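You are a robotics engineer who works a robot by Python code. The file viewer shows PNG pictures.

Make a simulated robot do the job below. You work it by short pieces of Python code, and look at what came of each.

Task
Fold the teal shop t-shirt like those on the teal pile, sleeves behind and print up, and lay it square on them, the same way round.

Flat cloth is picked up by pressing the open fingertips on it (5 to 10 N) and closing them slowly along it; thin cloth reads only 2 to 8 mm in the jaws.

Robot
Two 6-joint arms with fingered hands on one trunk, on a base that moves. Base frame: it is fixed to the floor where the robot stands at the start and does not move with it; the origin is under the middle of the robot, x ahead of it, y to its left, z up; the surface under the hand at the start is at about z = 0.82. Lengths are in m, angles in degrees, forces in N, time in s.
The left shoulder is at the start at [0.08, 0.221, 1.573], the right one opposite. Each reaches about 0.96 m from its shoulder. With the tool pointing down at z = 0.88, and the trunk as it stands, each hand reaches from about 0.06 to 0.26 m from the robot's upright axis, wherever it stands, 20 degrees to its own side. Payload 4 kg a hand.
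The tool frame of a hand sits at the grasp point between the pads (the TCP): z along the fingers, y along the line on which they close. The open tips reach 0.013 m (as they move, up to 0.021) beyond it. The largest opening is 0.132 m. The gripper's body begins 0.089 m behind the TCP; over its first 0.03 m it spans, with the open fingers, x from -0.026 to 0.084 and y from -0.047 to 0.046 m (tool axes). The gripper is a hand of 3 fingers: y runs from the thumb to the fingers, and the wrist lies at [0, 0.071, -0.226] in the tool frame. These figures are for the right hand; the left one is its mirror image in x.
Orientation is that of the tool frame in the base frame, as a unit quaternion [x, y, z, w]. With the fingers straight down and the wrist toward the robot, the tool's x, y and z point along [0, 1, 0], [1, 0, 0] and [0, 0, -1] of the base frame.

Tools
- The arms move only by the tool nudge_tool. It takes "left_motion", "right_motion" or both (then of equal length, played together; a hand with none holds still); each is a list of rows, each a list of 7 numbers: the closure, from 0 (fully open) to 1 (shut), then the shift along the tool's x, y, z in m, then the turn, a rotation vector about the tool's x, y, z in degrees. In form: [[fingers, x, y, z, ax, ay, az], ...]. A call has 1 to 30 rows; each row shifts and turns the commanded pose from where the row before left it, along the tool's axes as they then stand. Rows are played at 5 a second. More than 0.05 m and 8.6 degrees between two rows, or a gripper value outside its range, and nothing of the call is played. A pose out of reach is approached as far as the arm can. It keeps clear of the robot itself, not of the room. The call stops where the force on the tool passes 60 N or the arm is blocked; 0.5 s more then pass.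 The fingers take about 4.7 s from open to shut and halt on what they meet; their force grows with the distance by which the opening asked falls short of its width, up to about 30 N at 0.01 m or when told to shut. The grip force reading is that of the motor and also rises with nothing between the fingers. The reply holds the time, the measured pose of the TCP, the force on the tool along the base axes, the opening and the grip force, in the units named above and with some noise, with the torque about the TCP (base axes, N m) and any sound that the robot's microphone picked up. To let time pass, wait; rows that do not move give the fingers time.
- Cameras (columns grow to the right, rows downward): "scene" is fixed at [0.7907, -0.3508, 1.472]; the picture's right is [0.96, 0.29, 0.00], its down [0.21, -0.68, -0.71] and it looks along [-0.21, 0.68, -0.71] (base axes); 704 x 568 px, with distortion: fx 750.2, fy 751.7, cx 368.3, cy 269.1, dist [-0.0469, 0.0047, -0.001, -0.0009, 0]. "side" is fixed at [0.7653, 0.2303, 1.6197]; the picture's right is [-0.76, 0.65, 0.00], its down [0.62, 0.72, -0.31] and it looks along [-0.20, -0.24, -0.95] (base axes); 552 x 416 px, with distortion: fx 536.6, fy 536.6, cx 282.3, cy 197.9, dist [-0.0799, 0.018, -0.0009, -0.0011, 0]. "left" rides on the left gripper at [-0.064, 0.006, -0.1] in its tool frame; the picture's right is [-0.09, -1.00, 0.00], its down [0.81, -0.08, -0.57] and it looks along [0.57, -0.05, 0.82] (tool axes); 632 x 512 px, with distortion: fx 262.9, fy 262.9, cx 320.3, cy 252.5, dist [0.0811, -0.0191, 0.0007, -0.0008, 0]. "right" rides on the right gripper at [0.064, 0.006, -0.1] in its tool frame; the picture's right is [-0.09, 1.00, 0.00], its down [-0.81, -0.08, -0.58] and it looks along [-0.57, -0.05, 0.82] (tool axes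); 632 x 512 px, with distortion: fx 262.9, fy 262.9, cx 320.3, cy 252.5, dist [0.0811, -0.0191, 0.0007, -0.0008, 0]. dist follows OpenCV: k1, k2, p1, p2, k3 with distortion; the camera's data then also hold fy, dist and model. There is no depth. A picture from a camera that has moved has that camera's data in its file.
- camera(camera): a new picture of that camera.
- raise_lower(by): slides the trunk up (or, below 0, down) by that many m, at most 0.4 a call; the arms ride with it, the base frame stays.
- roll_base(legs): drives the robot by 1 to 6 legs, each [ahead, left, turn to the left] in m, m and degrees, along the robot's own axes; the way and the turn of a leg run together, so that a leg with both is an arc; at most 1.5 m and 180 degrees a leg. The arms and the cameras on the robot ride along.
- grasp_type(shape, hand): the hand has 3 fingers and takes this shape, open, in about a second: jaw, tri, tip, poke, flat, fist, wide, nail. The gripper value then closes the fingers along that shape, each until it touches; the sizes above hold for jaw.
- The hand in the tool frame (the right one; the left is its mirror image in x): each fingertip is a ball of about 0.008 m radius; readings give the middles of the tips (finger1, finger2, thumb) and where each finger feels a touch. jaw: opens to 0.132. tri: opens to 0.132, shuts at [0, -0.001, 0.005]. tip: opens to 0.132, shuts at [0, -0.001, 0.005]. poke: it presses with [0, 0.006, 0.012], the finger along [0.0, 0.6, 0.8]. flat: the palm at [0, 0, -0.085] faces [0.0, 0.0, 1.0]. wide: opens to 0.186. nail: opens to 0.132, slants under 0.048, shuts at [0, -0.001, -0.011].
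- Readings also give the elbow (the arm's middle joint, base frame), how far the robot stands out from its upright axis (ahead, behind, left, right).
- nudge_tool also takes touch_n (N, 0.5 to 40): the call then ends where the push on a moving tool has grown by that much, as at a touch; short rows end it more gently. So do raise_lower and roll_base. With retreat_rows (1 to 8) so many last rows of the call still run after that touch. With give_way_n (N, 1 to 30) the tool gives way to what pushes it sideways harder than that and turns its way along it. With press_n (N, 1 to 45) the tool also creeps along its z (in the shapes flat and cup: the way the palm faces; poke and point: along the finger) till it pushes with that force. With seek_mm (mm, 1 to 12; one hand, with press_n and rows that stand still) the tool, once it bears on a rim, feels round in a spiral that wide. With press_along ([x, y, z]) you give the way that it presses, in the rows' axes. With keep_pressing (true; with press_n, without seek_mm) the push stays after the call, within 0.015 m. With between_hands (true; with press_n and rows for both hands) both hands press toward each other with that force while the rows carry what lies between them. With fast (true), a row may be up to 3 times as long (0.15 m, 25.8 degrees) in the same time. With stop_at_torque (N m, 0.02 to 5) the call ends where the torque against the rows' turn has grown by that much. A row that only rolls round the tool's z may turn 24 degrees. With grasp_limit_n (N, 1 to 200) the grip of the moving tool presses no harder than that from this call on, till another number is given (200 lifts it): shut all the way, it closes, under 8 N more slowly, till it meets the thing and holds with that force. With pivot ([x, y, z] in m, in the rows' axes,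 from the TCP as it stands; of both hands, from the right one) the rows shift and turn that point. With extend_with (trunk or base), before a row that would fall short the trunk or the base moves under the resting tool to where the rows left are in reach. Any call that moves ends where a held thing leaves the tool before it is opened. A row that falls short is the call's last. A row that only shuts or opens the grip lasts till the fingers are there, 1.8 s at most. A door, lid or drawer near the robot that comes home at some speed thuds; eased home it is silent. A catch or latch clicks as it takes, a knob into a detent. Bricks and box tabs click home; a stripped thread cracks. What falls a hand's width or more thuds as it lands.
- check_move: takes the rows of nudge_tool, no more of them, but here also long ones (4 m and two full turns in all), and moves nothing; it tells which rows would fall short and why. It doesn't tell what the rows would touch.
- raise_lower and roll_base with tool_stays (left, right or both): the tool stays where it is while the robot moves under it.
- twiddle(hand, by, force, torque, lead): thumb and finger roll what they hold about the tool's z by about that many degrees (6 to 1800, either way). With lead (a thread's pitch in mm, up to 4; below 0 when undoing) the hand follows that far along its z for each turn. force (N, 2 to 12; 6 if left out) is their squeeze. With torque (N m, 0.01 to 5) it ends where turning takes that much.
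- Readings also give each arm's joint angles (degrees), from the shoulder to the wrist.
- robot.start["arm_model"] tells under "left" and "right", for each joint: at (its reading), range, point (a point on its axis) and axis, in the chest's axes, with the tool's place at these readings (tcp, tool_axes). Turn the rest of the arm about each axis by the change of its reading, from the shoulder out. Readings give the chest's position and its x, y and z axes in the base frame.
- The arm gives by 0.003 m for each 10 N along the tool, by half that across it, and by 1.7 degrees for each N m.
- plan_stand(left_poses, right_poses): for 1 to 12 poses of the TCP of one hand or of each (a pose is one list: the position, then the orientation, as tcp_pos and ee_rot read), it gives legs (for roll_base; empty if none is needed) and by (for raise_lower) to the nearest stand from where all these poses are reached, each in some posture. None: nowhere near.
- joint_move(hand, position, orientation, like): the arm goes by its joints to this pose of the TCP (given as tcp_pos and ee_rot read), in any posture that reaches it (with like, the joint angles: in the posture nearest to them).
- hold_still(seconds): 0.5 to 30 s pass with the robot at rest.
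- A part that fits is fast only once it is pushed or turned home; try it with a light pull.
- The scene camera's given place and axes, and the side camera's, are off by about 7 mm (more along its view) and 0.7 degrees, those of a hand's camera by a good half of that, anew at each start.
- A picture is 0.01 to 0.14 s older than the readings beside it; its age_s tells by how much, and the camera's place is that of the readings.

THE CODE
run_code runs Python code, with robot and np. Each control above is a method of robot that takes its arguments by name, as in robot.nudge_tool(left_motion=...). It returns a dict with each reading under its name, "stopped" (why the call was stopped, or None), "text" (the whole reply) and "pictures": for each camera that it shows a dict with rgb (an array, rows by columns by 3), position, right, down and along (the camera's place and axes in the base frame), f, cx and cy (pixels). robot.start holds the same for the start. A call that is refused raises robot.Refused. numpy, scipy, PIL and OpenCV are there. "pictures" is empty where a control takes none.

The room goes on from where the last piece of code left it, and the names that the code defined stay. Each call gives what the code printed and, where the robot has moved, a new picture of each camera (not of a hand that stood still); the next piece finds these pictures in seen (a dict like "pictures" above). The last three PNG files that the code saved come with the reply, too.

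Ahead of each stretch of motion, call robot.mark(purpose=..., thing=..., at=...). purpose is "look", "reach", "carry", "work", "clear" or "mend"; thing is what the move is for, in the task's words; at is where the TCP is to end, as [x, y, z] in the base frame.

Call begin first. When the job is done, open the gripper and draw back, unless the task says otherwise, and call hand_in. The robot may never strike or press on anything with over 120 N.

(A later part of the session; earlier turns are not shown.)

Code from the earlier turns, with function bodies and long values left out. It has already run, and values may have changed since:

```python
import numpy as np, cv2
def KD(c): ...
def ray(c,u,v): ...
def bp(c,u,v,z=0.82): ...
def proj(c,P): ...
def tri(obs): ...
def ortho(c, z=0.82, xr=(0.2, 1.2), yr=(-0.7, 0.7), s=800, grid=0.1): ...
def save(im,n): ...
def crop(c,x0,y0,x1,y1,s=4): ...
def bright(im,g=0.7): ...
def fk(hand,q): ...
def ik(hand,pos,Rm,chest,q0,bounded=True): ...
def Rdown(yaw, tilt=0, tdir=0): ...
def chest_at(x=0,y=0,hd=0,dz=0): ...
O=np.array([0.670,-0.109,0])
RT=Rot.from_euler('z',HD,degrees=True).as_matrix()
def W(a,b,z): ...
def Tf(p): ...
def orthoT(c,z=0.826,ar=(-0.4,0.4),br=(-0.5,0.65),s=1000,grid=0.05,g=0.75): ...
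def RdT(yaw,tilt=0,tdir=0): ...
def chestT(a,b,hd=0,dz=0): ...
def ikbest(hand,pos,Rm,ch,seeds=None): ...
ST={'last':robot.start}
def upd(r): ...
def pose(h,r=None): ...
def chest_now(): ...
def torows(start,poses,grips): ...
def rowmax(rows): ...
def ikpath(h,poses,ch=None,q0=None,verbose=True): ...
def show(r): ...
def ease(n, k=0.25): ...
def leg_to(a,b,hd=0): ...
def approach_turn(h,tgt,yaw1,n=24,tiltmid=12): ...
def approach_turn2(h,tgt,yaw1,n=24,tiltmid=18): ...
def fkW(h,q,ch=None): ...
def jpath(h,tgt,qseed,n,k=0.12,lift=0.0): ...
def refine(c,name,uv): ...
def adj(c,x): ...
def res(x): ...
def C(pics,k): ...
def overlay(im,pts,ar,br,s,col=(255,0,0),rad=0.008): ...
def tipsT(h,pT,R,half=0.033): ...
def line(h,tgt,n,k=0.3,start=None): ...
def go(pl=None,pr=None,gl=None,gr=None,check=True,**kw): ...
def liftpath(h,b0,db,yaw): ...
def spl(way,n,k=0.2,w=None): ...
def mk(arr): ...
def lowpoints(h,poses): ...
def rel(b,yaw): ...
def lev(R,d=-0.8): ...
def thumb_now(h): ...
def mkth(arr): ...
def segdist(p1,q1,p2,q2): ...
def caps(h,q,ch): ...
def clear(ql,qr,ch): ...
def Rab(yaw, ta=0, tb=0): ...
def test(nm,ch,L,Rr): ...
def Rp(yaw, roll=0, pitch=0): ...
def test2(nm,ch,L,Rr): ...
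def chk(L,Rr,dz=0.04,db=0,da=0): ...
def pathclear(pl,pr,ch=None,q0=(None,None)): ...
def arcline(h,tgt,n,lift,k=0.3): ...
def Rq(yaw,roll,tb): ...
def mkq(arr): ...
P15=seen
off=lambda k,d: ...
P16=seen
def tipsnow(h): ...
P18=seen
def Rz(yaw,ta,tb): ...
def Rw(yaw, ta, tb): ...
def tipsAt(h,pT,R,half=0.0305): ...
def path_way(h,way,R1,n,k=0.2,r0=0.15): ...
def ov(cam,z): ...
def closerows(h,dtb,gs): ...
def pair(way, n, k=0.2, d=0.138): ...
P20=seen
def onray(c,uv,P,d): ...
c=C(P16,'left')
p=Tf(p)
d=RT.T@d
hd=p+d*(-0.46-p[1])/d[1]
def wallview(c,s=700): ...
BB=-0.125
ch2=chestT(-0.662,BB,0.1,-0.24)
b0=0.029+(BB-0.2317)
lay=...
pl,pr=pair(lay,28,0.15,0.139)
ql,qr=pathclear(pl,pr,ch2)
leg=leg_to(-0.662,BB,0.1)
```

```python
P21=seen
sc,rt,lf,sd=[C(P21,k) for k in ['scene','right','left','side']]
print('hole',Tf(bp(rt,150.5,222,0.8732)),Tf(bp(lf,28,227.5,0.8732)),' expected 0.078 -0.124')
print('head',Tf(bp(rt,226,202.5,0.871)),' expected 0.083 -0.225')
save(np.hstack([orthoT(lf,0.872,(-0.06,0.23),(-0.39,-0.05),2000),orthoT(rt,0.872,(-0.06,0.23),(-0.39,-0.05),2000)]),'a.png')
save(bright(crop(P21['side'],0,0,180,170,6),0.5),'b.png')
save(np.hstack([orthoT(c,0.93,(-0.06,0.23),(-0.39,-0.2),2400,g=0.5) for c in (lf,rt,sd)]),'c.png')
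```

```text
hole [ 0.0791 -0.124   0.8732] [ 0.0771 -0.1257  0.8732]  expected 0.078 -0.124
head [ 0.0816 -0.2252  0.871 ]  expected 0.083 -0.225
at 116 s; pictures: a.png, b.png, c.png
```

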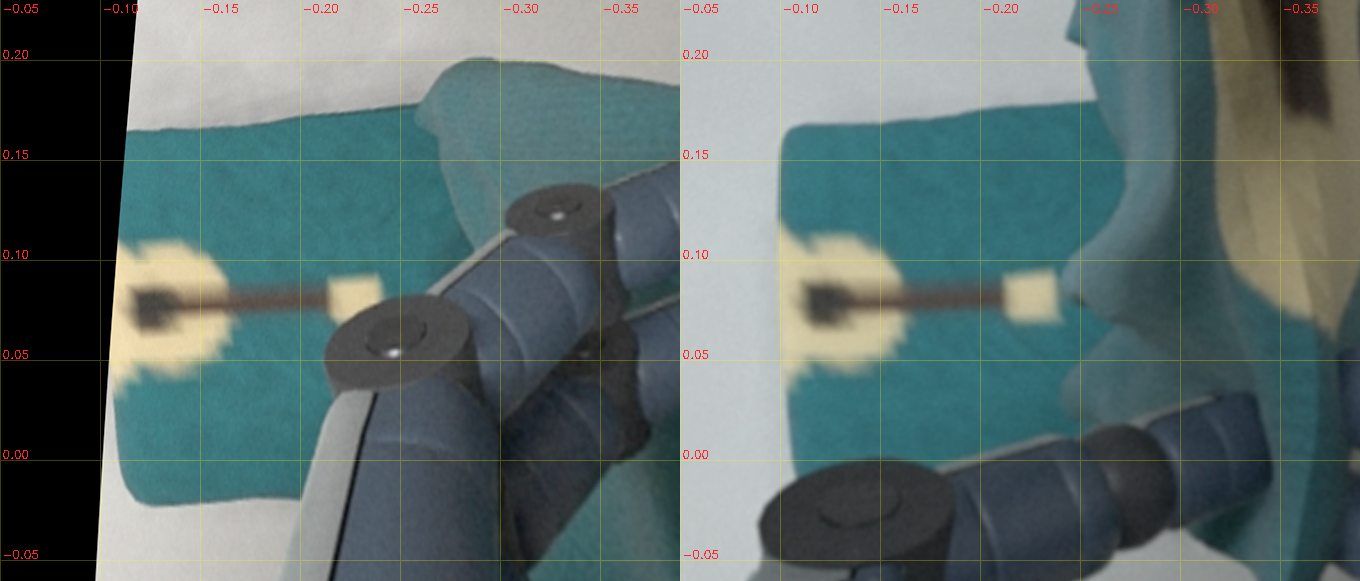

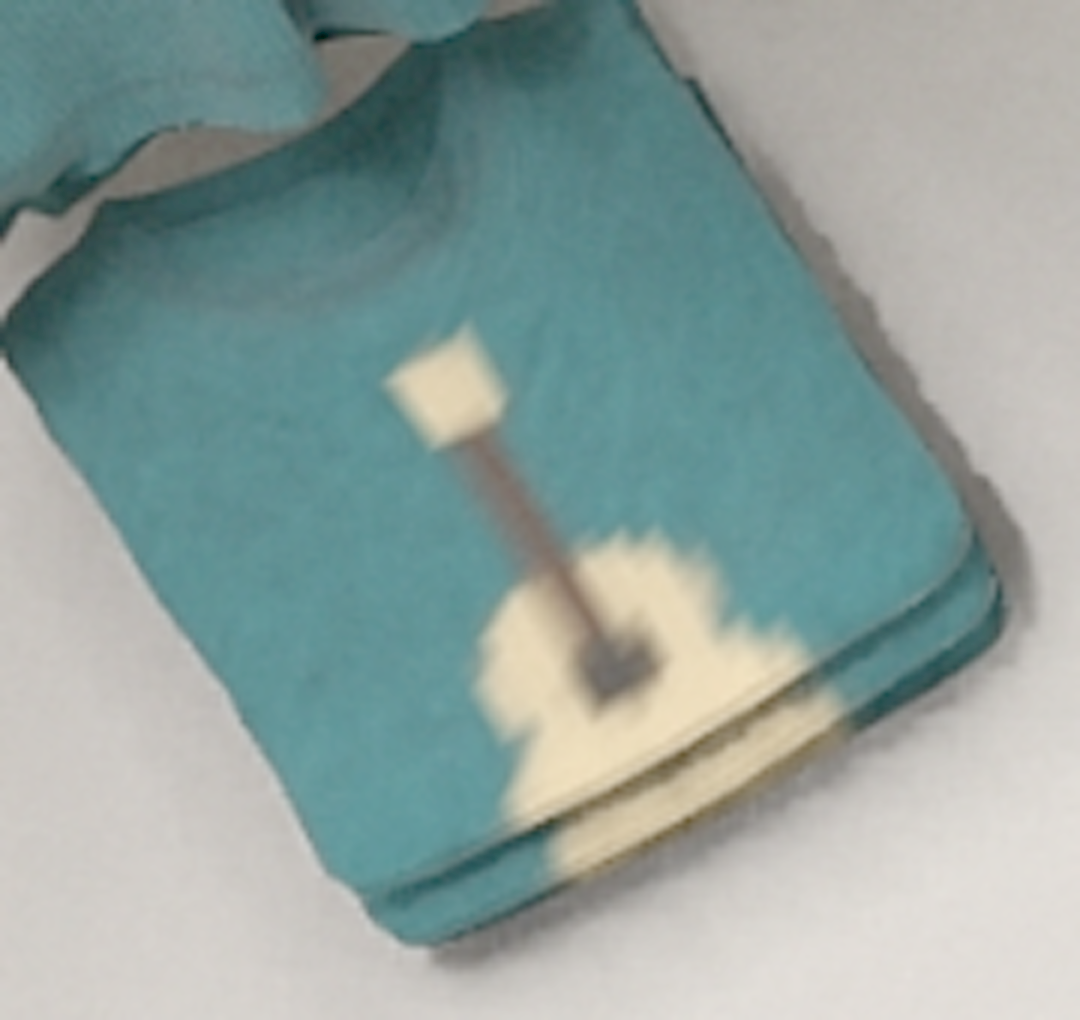

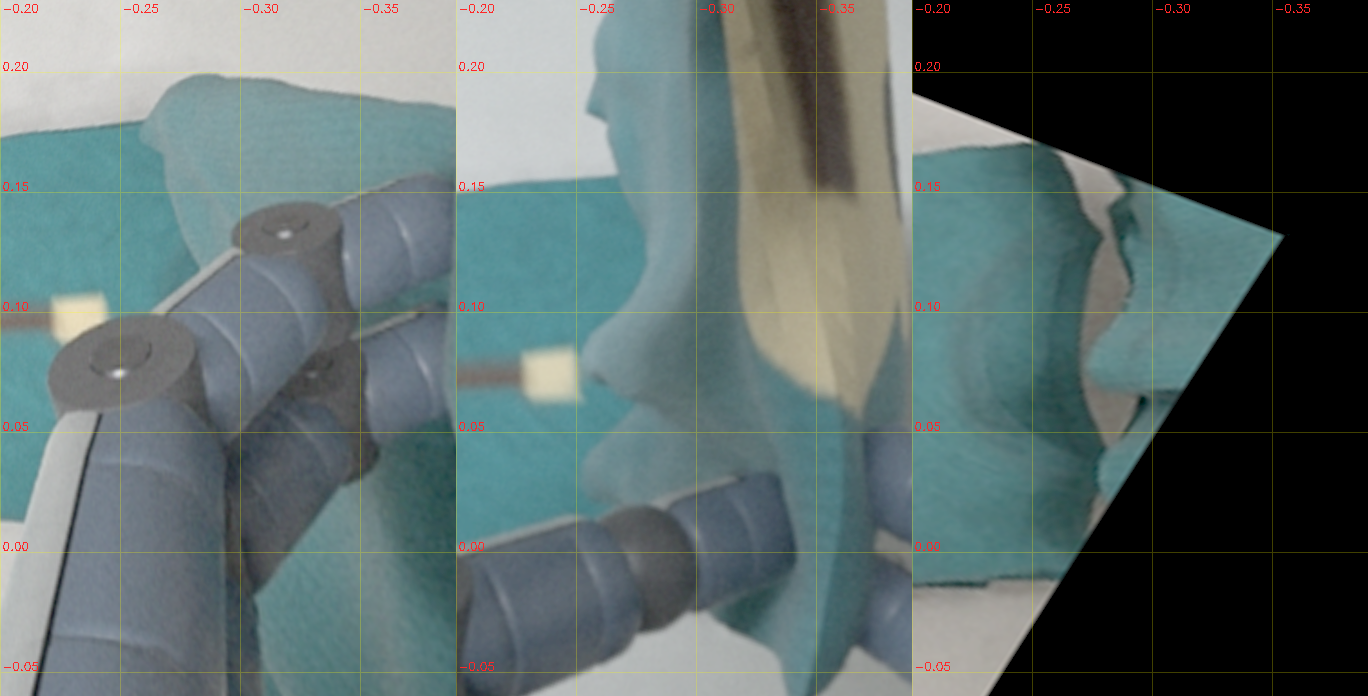

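```python
c0=(Tf(pose('left')[0])+Tf(pose('right')[0]))/2
lay1=[(*c0,3.8, 97,19,-20, -100,27,-12),
     (0.088,-0.350,1.121,3.7, 97,22,-24, -101,29,-15),
     (0.088,-0.364,1.092,3.6, 97,23,-26, -101,30,-18),
     (0.087,-0.357,1.068,3.5, 97,22,-26, -101,29,-19),
     (0.086,-0.333,1.061,3.4, 97,21,-25, -101,28,-19),
     (0.084,-0.283,1.058,3.4, 97,19,-25, -101,26,-20)]
pl,pr=pair(lay1,19,0.15,0.140)
ql,qr=pathclear(pl,pr)
r=go(pl,pr,1,1)
```

```text
left err max 9.2 at 18 qmin [-26.  75.   0.   2.  51. -56.  83.] qmax [-19.  80.   0.  22.  69. -44. 105.] dqmax [1. 4. 0. 9. 4. 3. 6.]
right err max 0.0 at 12 qmin [  -6.   31.    0.  106.   20. -114.   97.] qmax [   5.   41.    0.  109.   33. -106.  108.] dqmax [1. 1. 0. 1. 1. 1. 2.]
   least clearance (np.float64(0.024), 'palm', 'cam') row 9 wall 0.043
t 123.6 stopped None
  left T [ 0.152  -0.2808  1.0576] z-axis [ 0.33 -0.39 -0.86] yaw 97.3 F [0.2, 3.0, -1.3] w 0.0153 g 29.8 q [-19.8, 61.2, 0.0, 41.3, 55.7, -59.6, 104.4]
     tips [[-0.0121, 0.0127, 0.0039], [0.0114, 0.0119, 0.0029], [0.0002, -0.008, 0.0003]]
  right T [ 0.0144 -0.2898  1.0575] z-axis [ 0.44 -0.31 -0.85] yaw -100.3 F [-0.5, -0.6, 0.5] w 0.015 g 29.8 q [-5.9, 32.0, 0.0, 107.1, 19.9, -107.1, 104.0]
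     tips [[0.0117, 0.0116, 0.0033], [-0.0115, 0.0121, 0.0044], [-0.0001, -0.0088, -0.0011]]
  base [-0.6593 -0.1225] 0.40000000000000036 chest z 1.3327
at 124 s; pictures: scene, right, left, side
```

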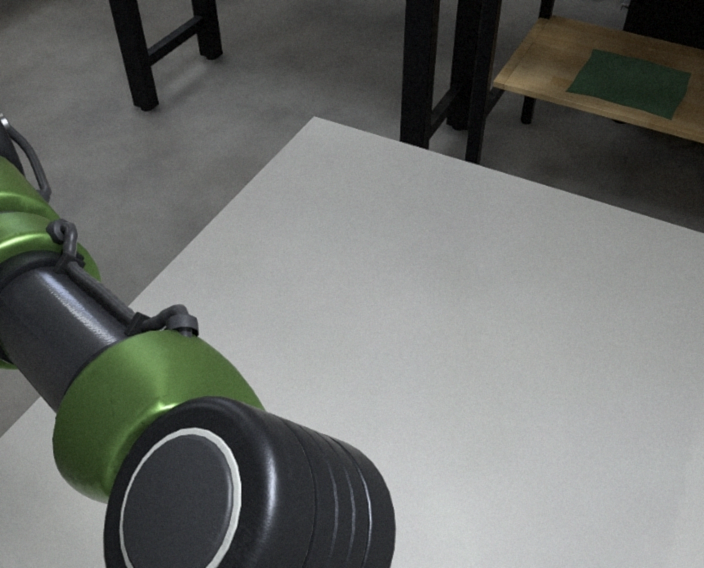

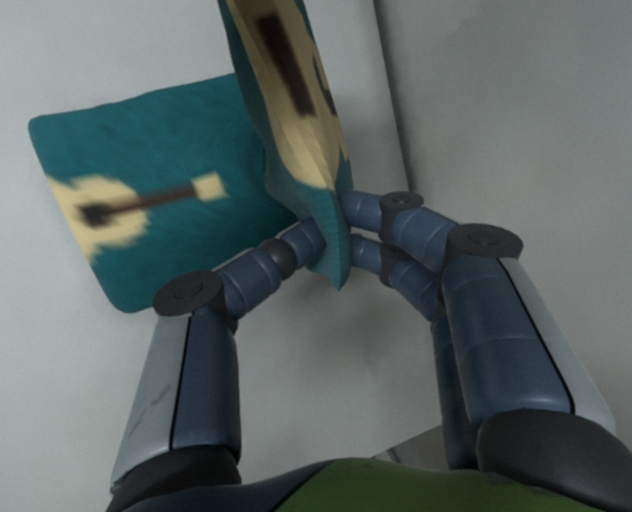

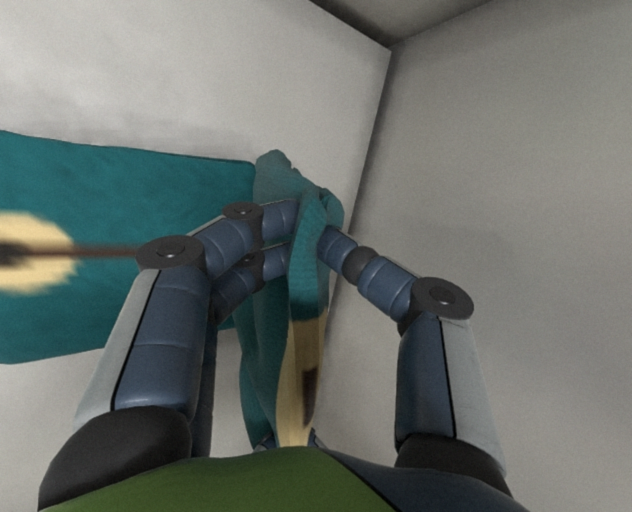

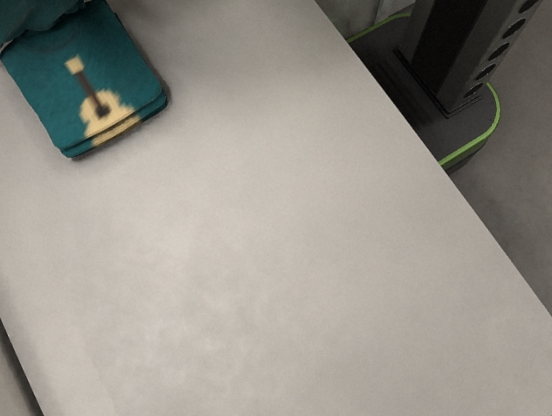

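```python
P22=seen
sc,rt,lf,sd=[C(P22,k) for k in ['scene','right','left','side']]
save(bright(crop(P22['side'],0,0,140,90,8),0.45),'a.png')
save(np.hstack([bright(crop(P22['left'],220,135,360,335,4),0.45),bright(crop(P22['right'],200,50,340,250,4),0.45)]),'b.png')
save(np.hstack([orthoT(c,0.875,(-0.06,0.23),(-0.42,-0.2),2400,g=0.5) for c in (lf,rt,sd)]),'c.png')
```

```text
at 124 s; pictures: a.png, b.png, c.png
```

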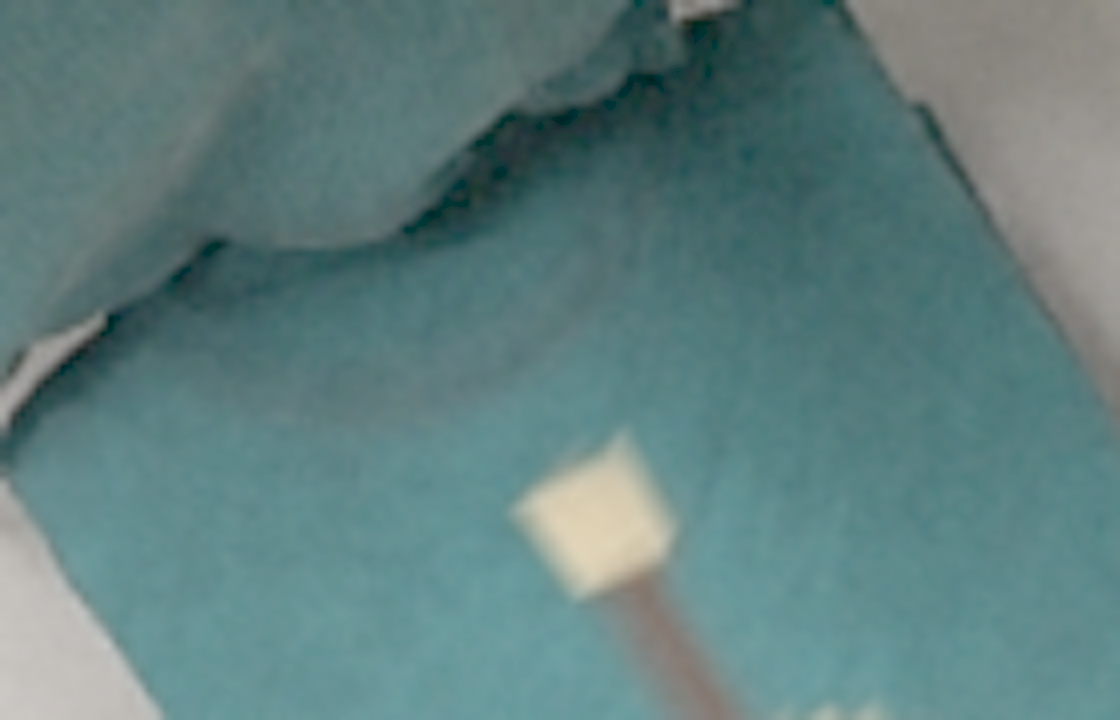

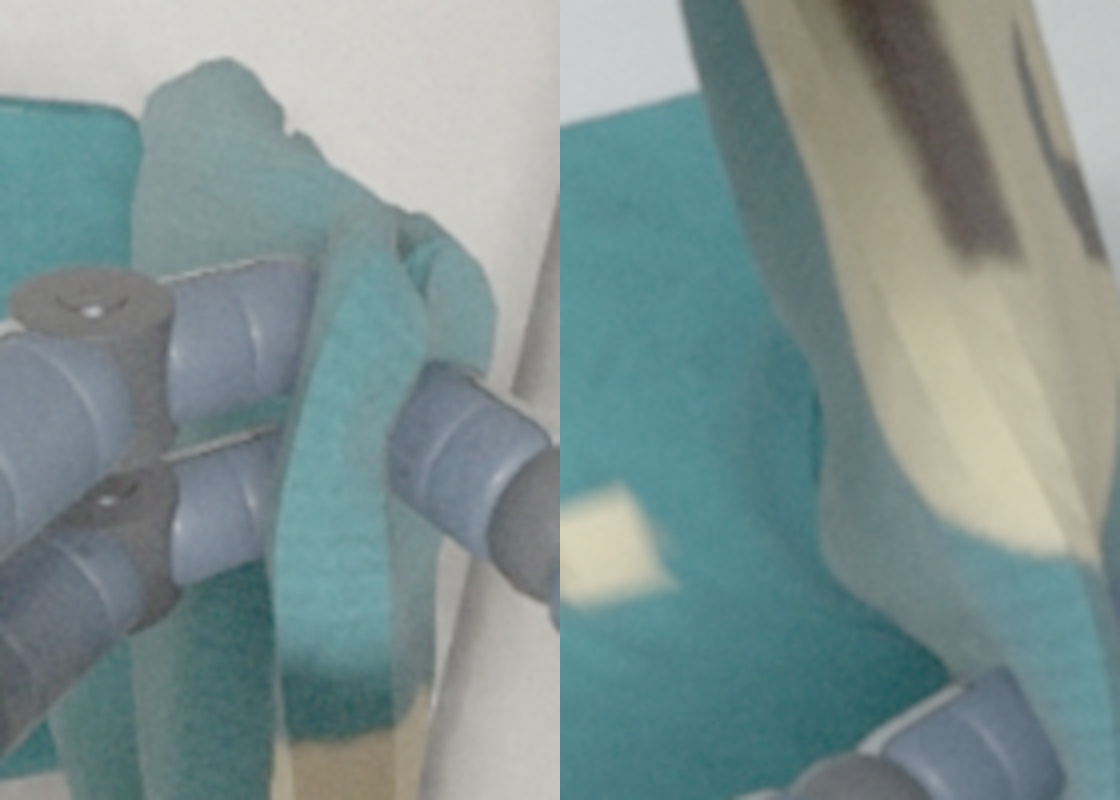

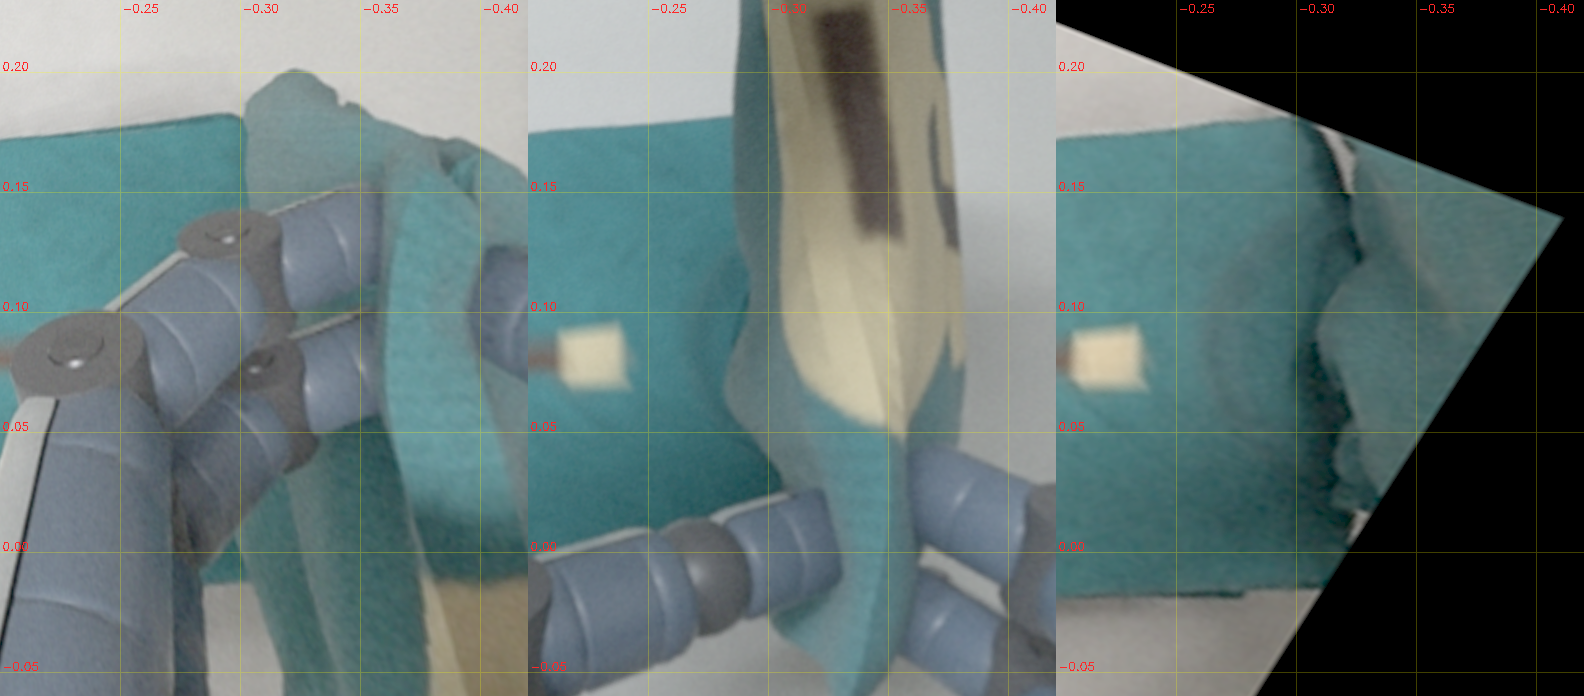

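```python
c0=(Tf(pose('left')[0])+Tf(pose('right')[0]))/2
lay2=[(*c0,3.5, 97,19,-25, -101,26,-20),
     (0.081,-0.240,1.041,3.3, 97,18,-26, -101,25,-22),
     (0.078,-0.195,1.006,3.2, 97,17,-27, -101,24,-23),
     (0.076,-0.155,0.963,3.1, 97,17,-28, -101,24,-25),
     (0.074,-0.122,0.924,3.0, 97,17,-29, -101,24,-26)]
pl,pr=pair(lay2,17,0.2,0.140)
ql,qr=pathclear(pl,pr)
r=go(pl,pr,1,1)
```

```text
left err max 0.0 at 13 qmin [-19.  51.   0.  36.  58. -67.  83.] qmax [ -5.  63.   0.  44.  71. -59. 102.] dqmax [1. 1. 0. 2. 1. 1. 2.]
right err max 0.0 at 15 qmin [ -26.   29.    0.   86.    4. -106.  104.] qmax [ -7.  32.   0. 106.  19. -85. 113.] dqmax [2. 0. 0. 2. 2. 2. 1.]
   least clearance (np.float64(0.022), 'palm', 'cam') row 10 wall 0.082
t 131.6 stopped None
  left T [ 0.1431 -0.1188  0.9235] z-axis [ 0.29 -0.47 -0.84] yaw 97.7 F [-0.4, 3.2, -1.1] w 0.0153 g 29.7 q [-5.2, 49.8, 0.0, 39.6, 70.8, -67.9, 85.1]
     tips [[-0.0121, 0.0127, 0.0039], [0.0123, 0.0114, 0.0032], [0.0002, -0.008, 0.0003]]
  right T [ 0.0036 -0.1261  0.9233] z-axis [ 0.41 -0.4  -0.82] yaw -100.6 F [-0.2, -0.8, 1.3] w 0.0147 g 30.3 q [-26.2, 27.9, 0.0, 88.2, 3.7, -85.4, 113.0]
     tips [[0.0117, 0.0116, 0.0033], [-0.0119, 0.0123, 0.0039], [-0.0007, -0.0086, 0.0]]
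  base [-0.6593 -0.1225] 0.40000000000000036 chest z 1.3327
at 132 s; pictures: scene, right, left, side
```

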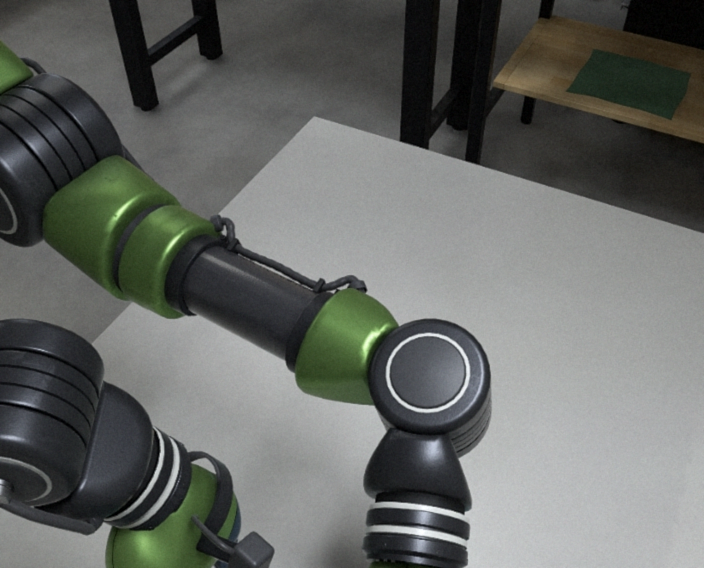

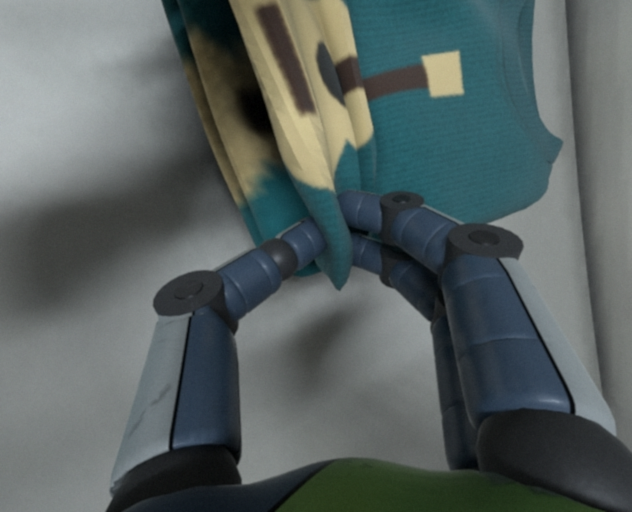

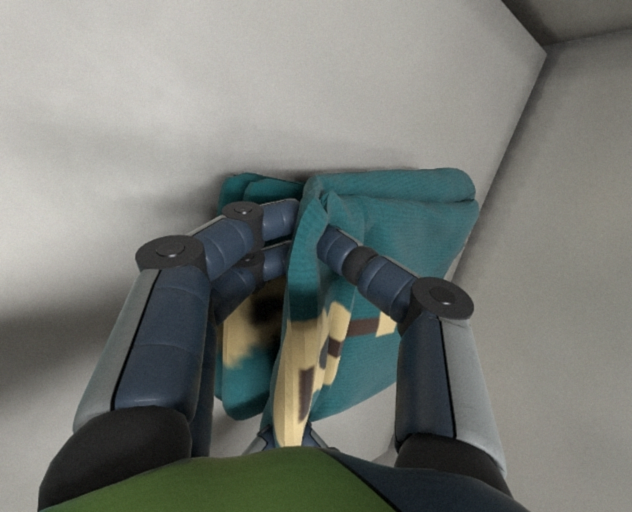

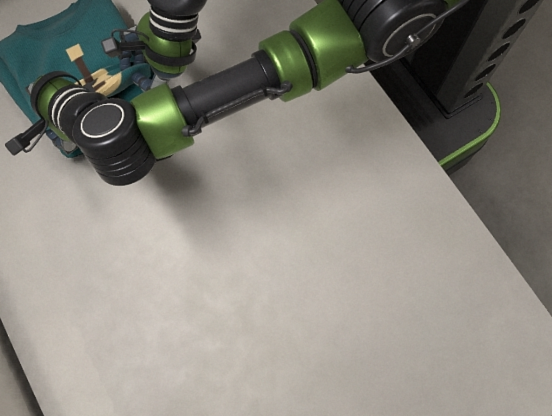

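```python
P23=seen
sc,rt,lf,sd=[C(P23,k) for k in ['scene','right','left','side']]
X,e=tri([(rt,*refine(rt,'head',(444,74))),(sd,*refine(sd,'head',(74,52)))]); print('head',Tf(X),np.round(e,4)); zh=X[2]
# pile outline from the earlier side view
ar=(-0.06,0.23);br=(-0.42,-0.04);s_=2000
ref=orthoT(C(P20,'right'),0.872,ar,br,s_,grid=0,g=1).astype(int); ref2=orthoT(C(P18,'side'),0.872,ar,br,s_,grid=0,g=1).astype(int)
PILE=np.array([(0.160,-0.097),(0.167,-0.112),(0.169,-0.16),(0.176,-0.215),(0.183,-0.30),(0.175,-0.315),(0.150,-0.326),(0.140,-0.335),(0.125,-0.328),(0.08,-0.323),(0.05,-0.332),(0.036,-0.340),(0.02,-0.330),(-0.008,-0.325),(-0.014,-0.316),(-0.018,-0.22),(-0.021,-0.115),(-0.012,-0.102),(0.03,-0.097),(0.08,-0.095)])
def withpile(c,z):
    im=orthoT(c,z,ar,br,s_,g=0.6)
    cv2.polylines(im,[np.stack([(br[1]-PILE[:,1])*s_,(ar[1]-PILE[:,0])*s_],1).astype(np.int32)],True,(255,0,0),1); return im
save(np.hstack([withpile(rt,0.888),withpile(sd,0.888)]),'a.png')
save(np.hstack([bright(crop(P23['left'],200,150,500,450,3),0.5),bright(crop(P23['right'],280,0,580,300,3),0.5)]),'b.png')
save(bright(crop(P23['side'],0,0,180,170,6),0.5),'c.png')
```

```text
head [ 0.0686 -0.216   0.9122] [0.002 0.002]
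at 132 s; pictures: a.png, b.png, c.png
```

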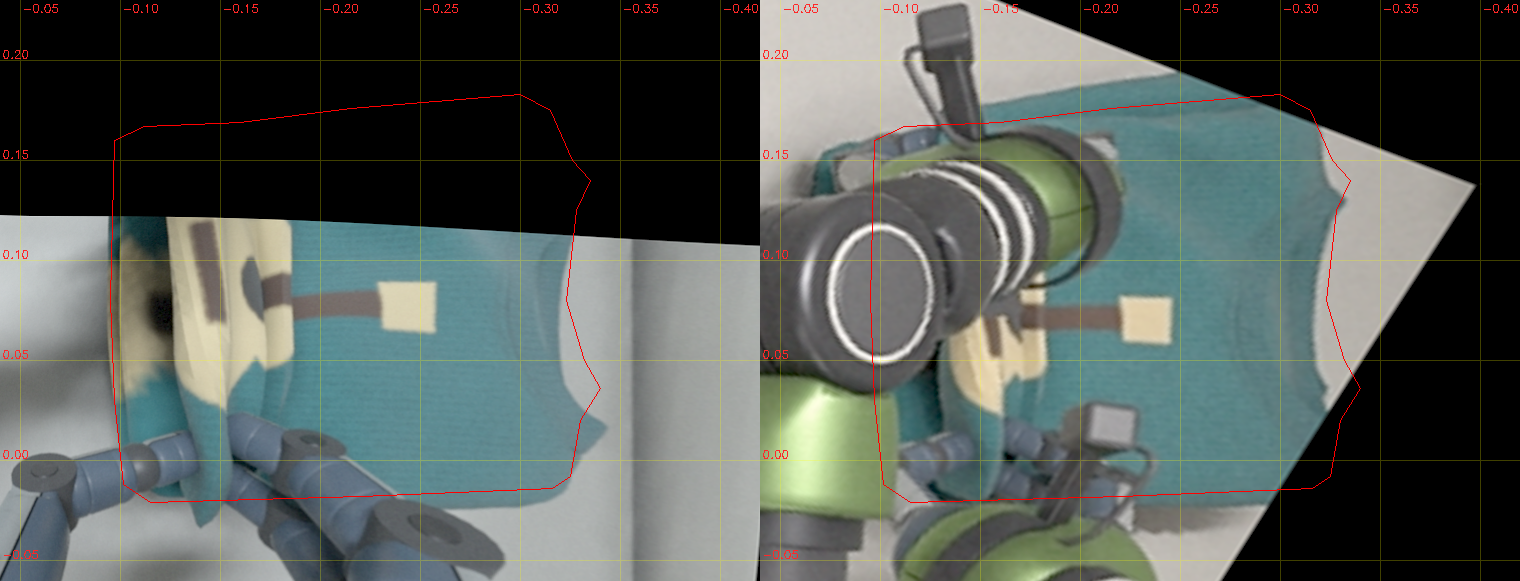

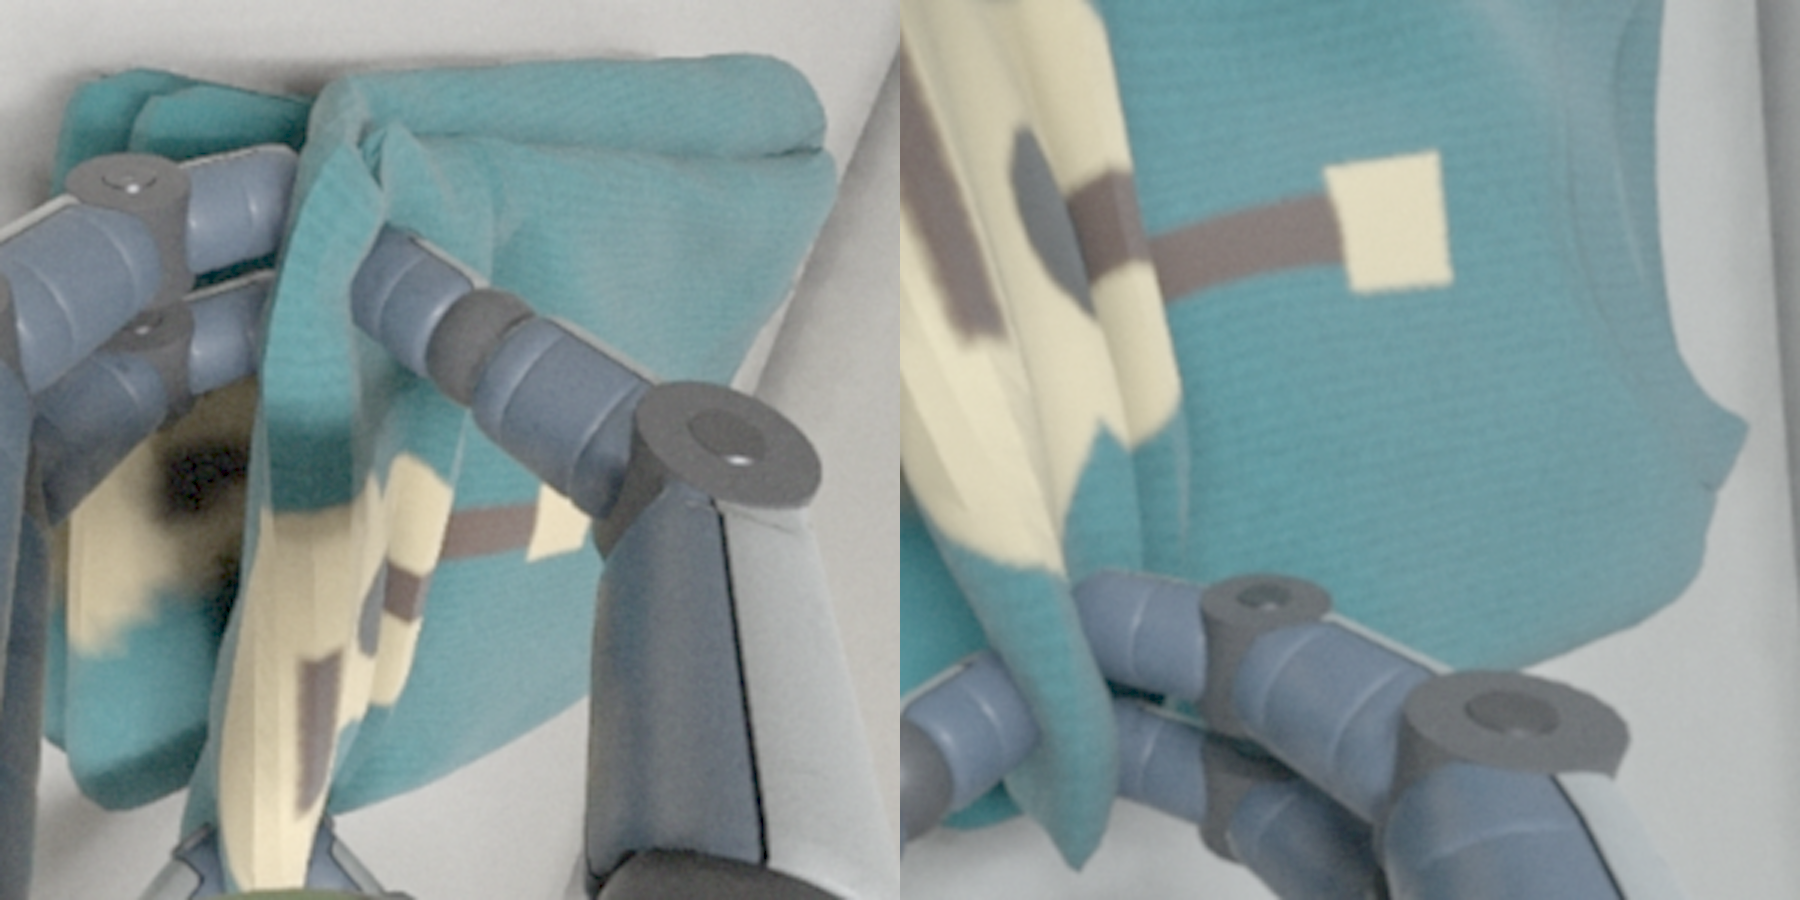

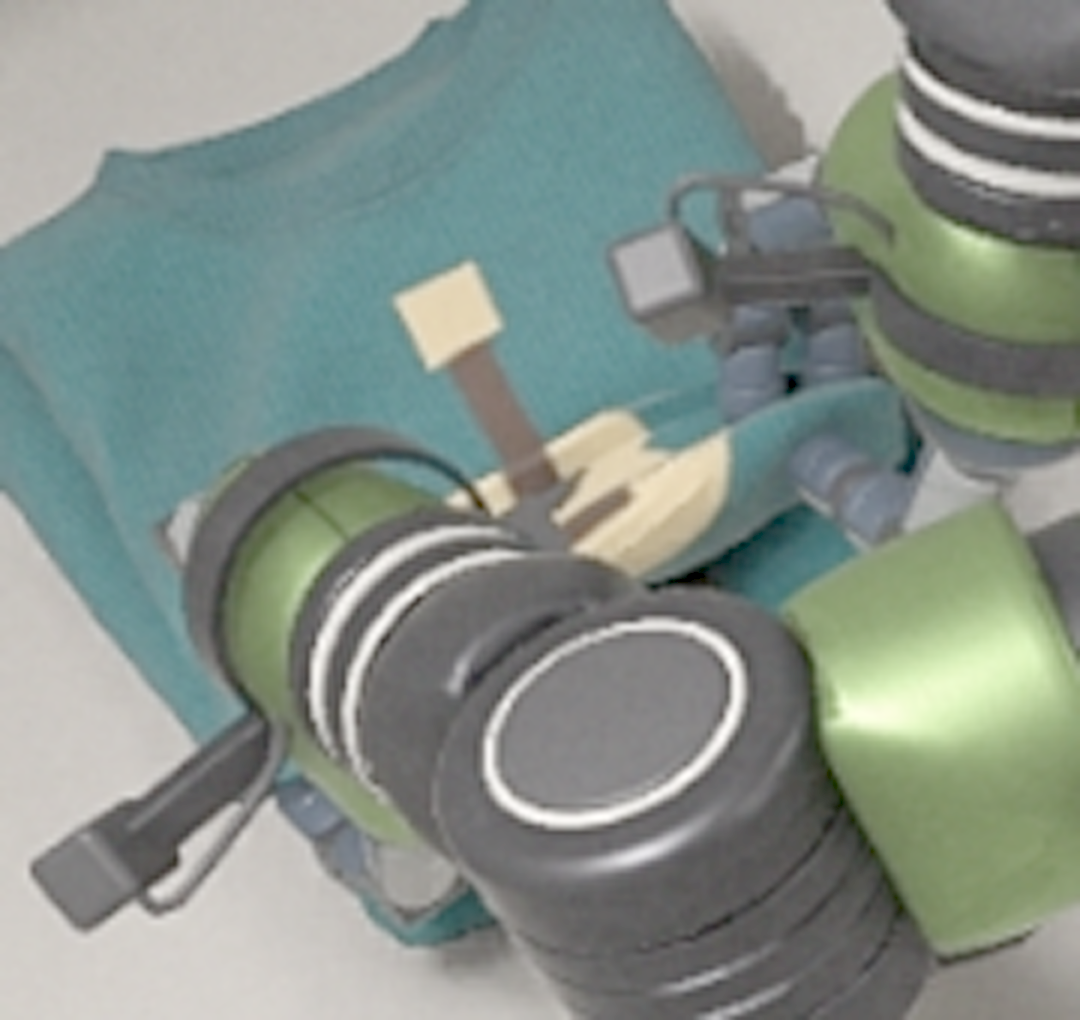

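```python
c0=(Tf(pose('left')[0])+Tf(pose('right')[0]))/2
lay3=[(*c0,3.0, 97,17,-29, -101,24,-26),(0.074,-0.110,0.911,3.0, 96,17,-33, -100,23,-31),(0.074,-0.101,0.902,3.0, 95,17,-37, -99,23,-35)]
pl,pr=pair(lay3,7,0.25,0.140)
ql,qr=pathclear(pl,pr)
r=go(pl,pr,1,1)
print(tipsnow('left'));print(tipsnow('right'))
```

```text
left err max 2.0 at 6 qmin [ -5.  52.   0.  12.  72. -70.  63.] qmax [ -2.  60.   0.  35.  85. -67.  82.] dqmax [ 1.  4.  0. 10.  4.  1.  7.]
right err max 0.0 at 6 qmin [-31.  29.   0.  76.  -5. -85. 113.] qmax [-26.  33.   0.  86.   3. -84. 113.] dqmax [1. 1. 0. 2. 2. 0. 0.]
   least clearance (np.float64(0.016), 'palm', 'cam') row 6 wall 0.084
t 137.7 stopped None
  left T [ 0.1441 -0.0971  0.9025] z-axis [ 0.29 -0.58 -0.76] yaw 96.4 F [-0.6, 2.8, -0.4] w 0.0153 g 30.3 q [-1.6, 54.4, 0.0, 22.9, 83.1, -70.3, 69.5]
     tips [[-0.0121, 0.0127, 0.0039], [0.0123, 0.0114, 0.0032], [0.0002, -0.008, 0.0003]]
  right T [ 0.0046 -0.1045  0.9031] z-axis [ 0.39 -0.53 -0.75] yaw -99.5 F [-0.9, -2.2, 3.4] w 0.0147 g 29.9 q [-30.9, 32.2, 0.0, 77.0, -4.9, -85.1, 113.4]
     tips [[0.0117, 0.0116, 0.0033], [-0.0119, 0.0123, 0.0039], [-0.0007, -0.0086, 0.0]]
  base [-0.6593 -0.1225] 0.40000000000000036 chest z 1.3327
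[[ 0.1556 -0.0864  0.8938]
 [ 0.1323 -0.0931  0.8908]
 [ 0.1447 -0.1035  0.9072]]
[[ 0.0149 -0.1149  0.9113]
 [-0.0065 -0.1181  0.9018]
 [ 0.0051 -0.0974  0.8984]]
at 138 s; pictures: scene, right, left, side
```

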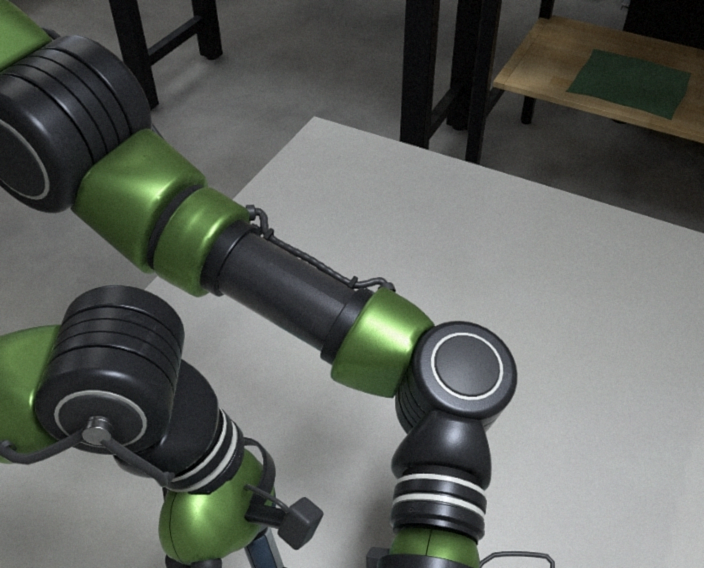

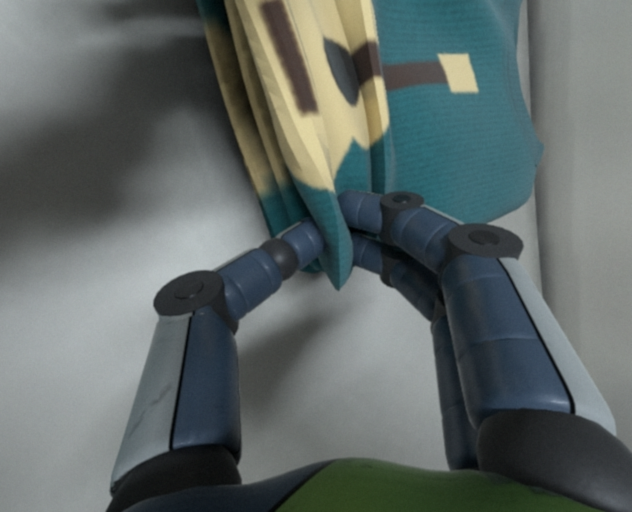

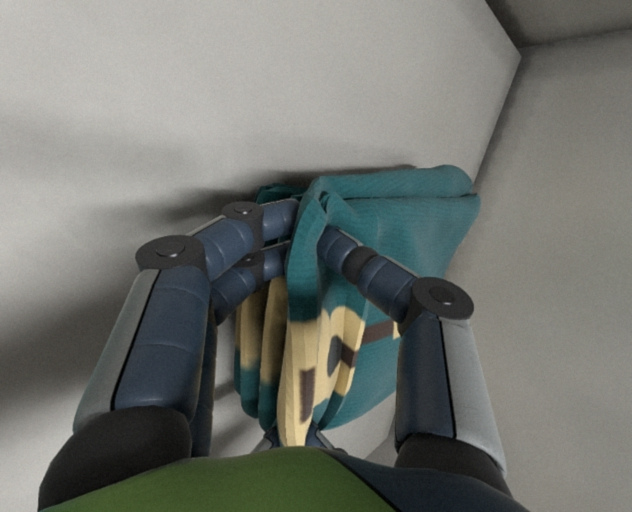

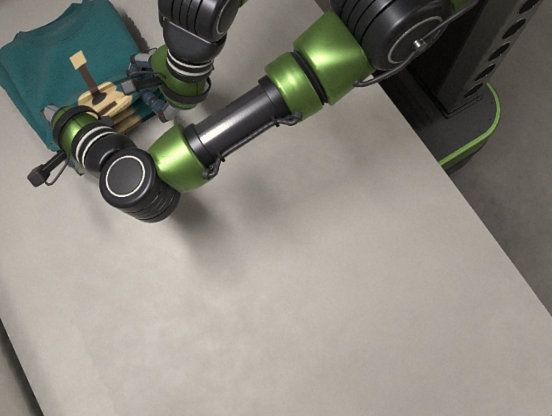

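```python
P24=seen
sc,rt,lf,sd=[C(P24,k) for k in ['scene','right','left','side']]
X,e=tri([(rt,*refine(rt,'head',(458,74))),(sd,*refine(sd,'head',(78,60)))]); print('head',Tf(X),np.round(e,4))
X,e=tri([(rt,342,72),(lf,334,357),(sd,98,97)]); print('hole',Tf(X),np.round(e,4))
X,e=tri([(rt,289,56),(lf,307,394)]); print('bridge',Tf(X),np.round(e,4))
X,e=tri([(rt,368,60),(lf,349,354)]); print('pleat',Tf(X),np.round(e,4))
save(np.hstack([withpile(rt,0.895),withpile(sd,0.888)]),'a.png')
save(np.hstack([bright(crop(P24['left'],200,150,500,450,3),0.5),bright(crop(P24['right'],190,0,490,300,3),0.5)]),'b.png')
save(bright(crop(P24['side'],0,0,180,170,6),0.5),'c.png')
```

```text
head [ 0.0693 -0.2003  0.911 ] [0.0014 0.0014]
hole [ 0.0708 -0.1276  0.9071] [0.0022 0.0006 0.0017]
bridge [ 0.0693 -0.0986  0.9191] [0.0015 0.0015]
pleat [ 0.0721 -0.1382  0.9118] [0.0022 0.0022]
at 138 s; pictures: a.png, b.png, c.png
```

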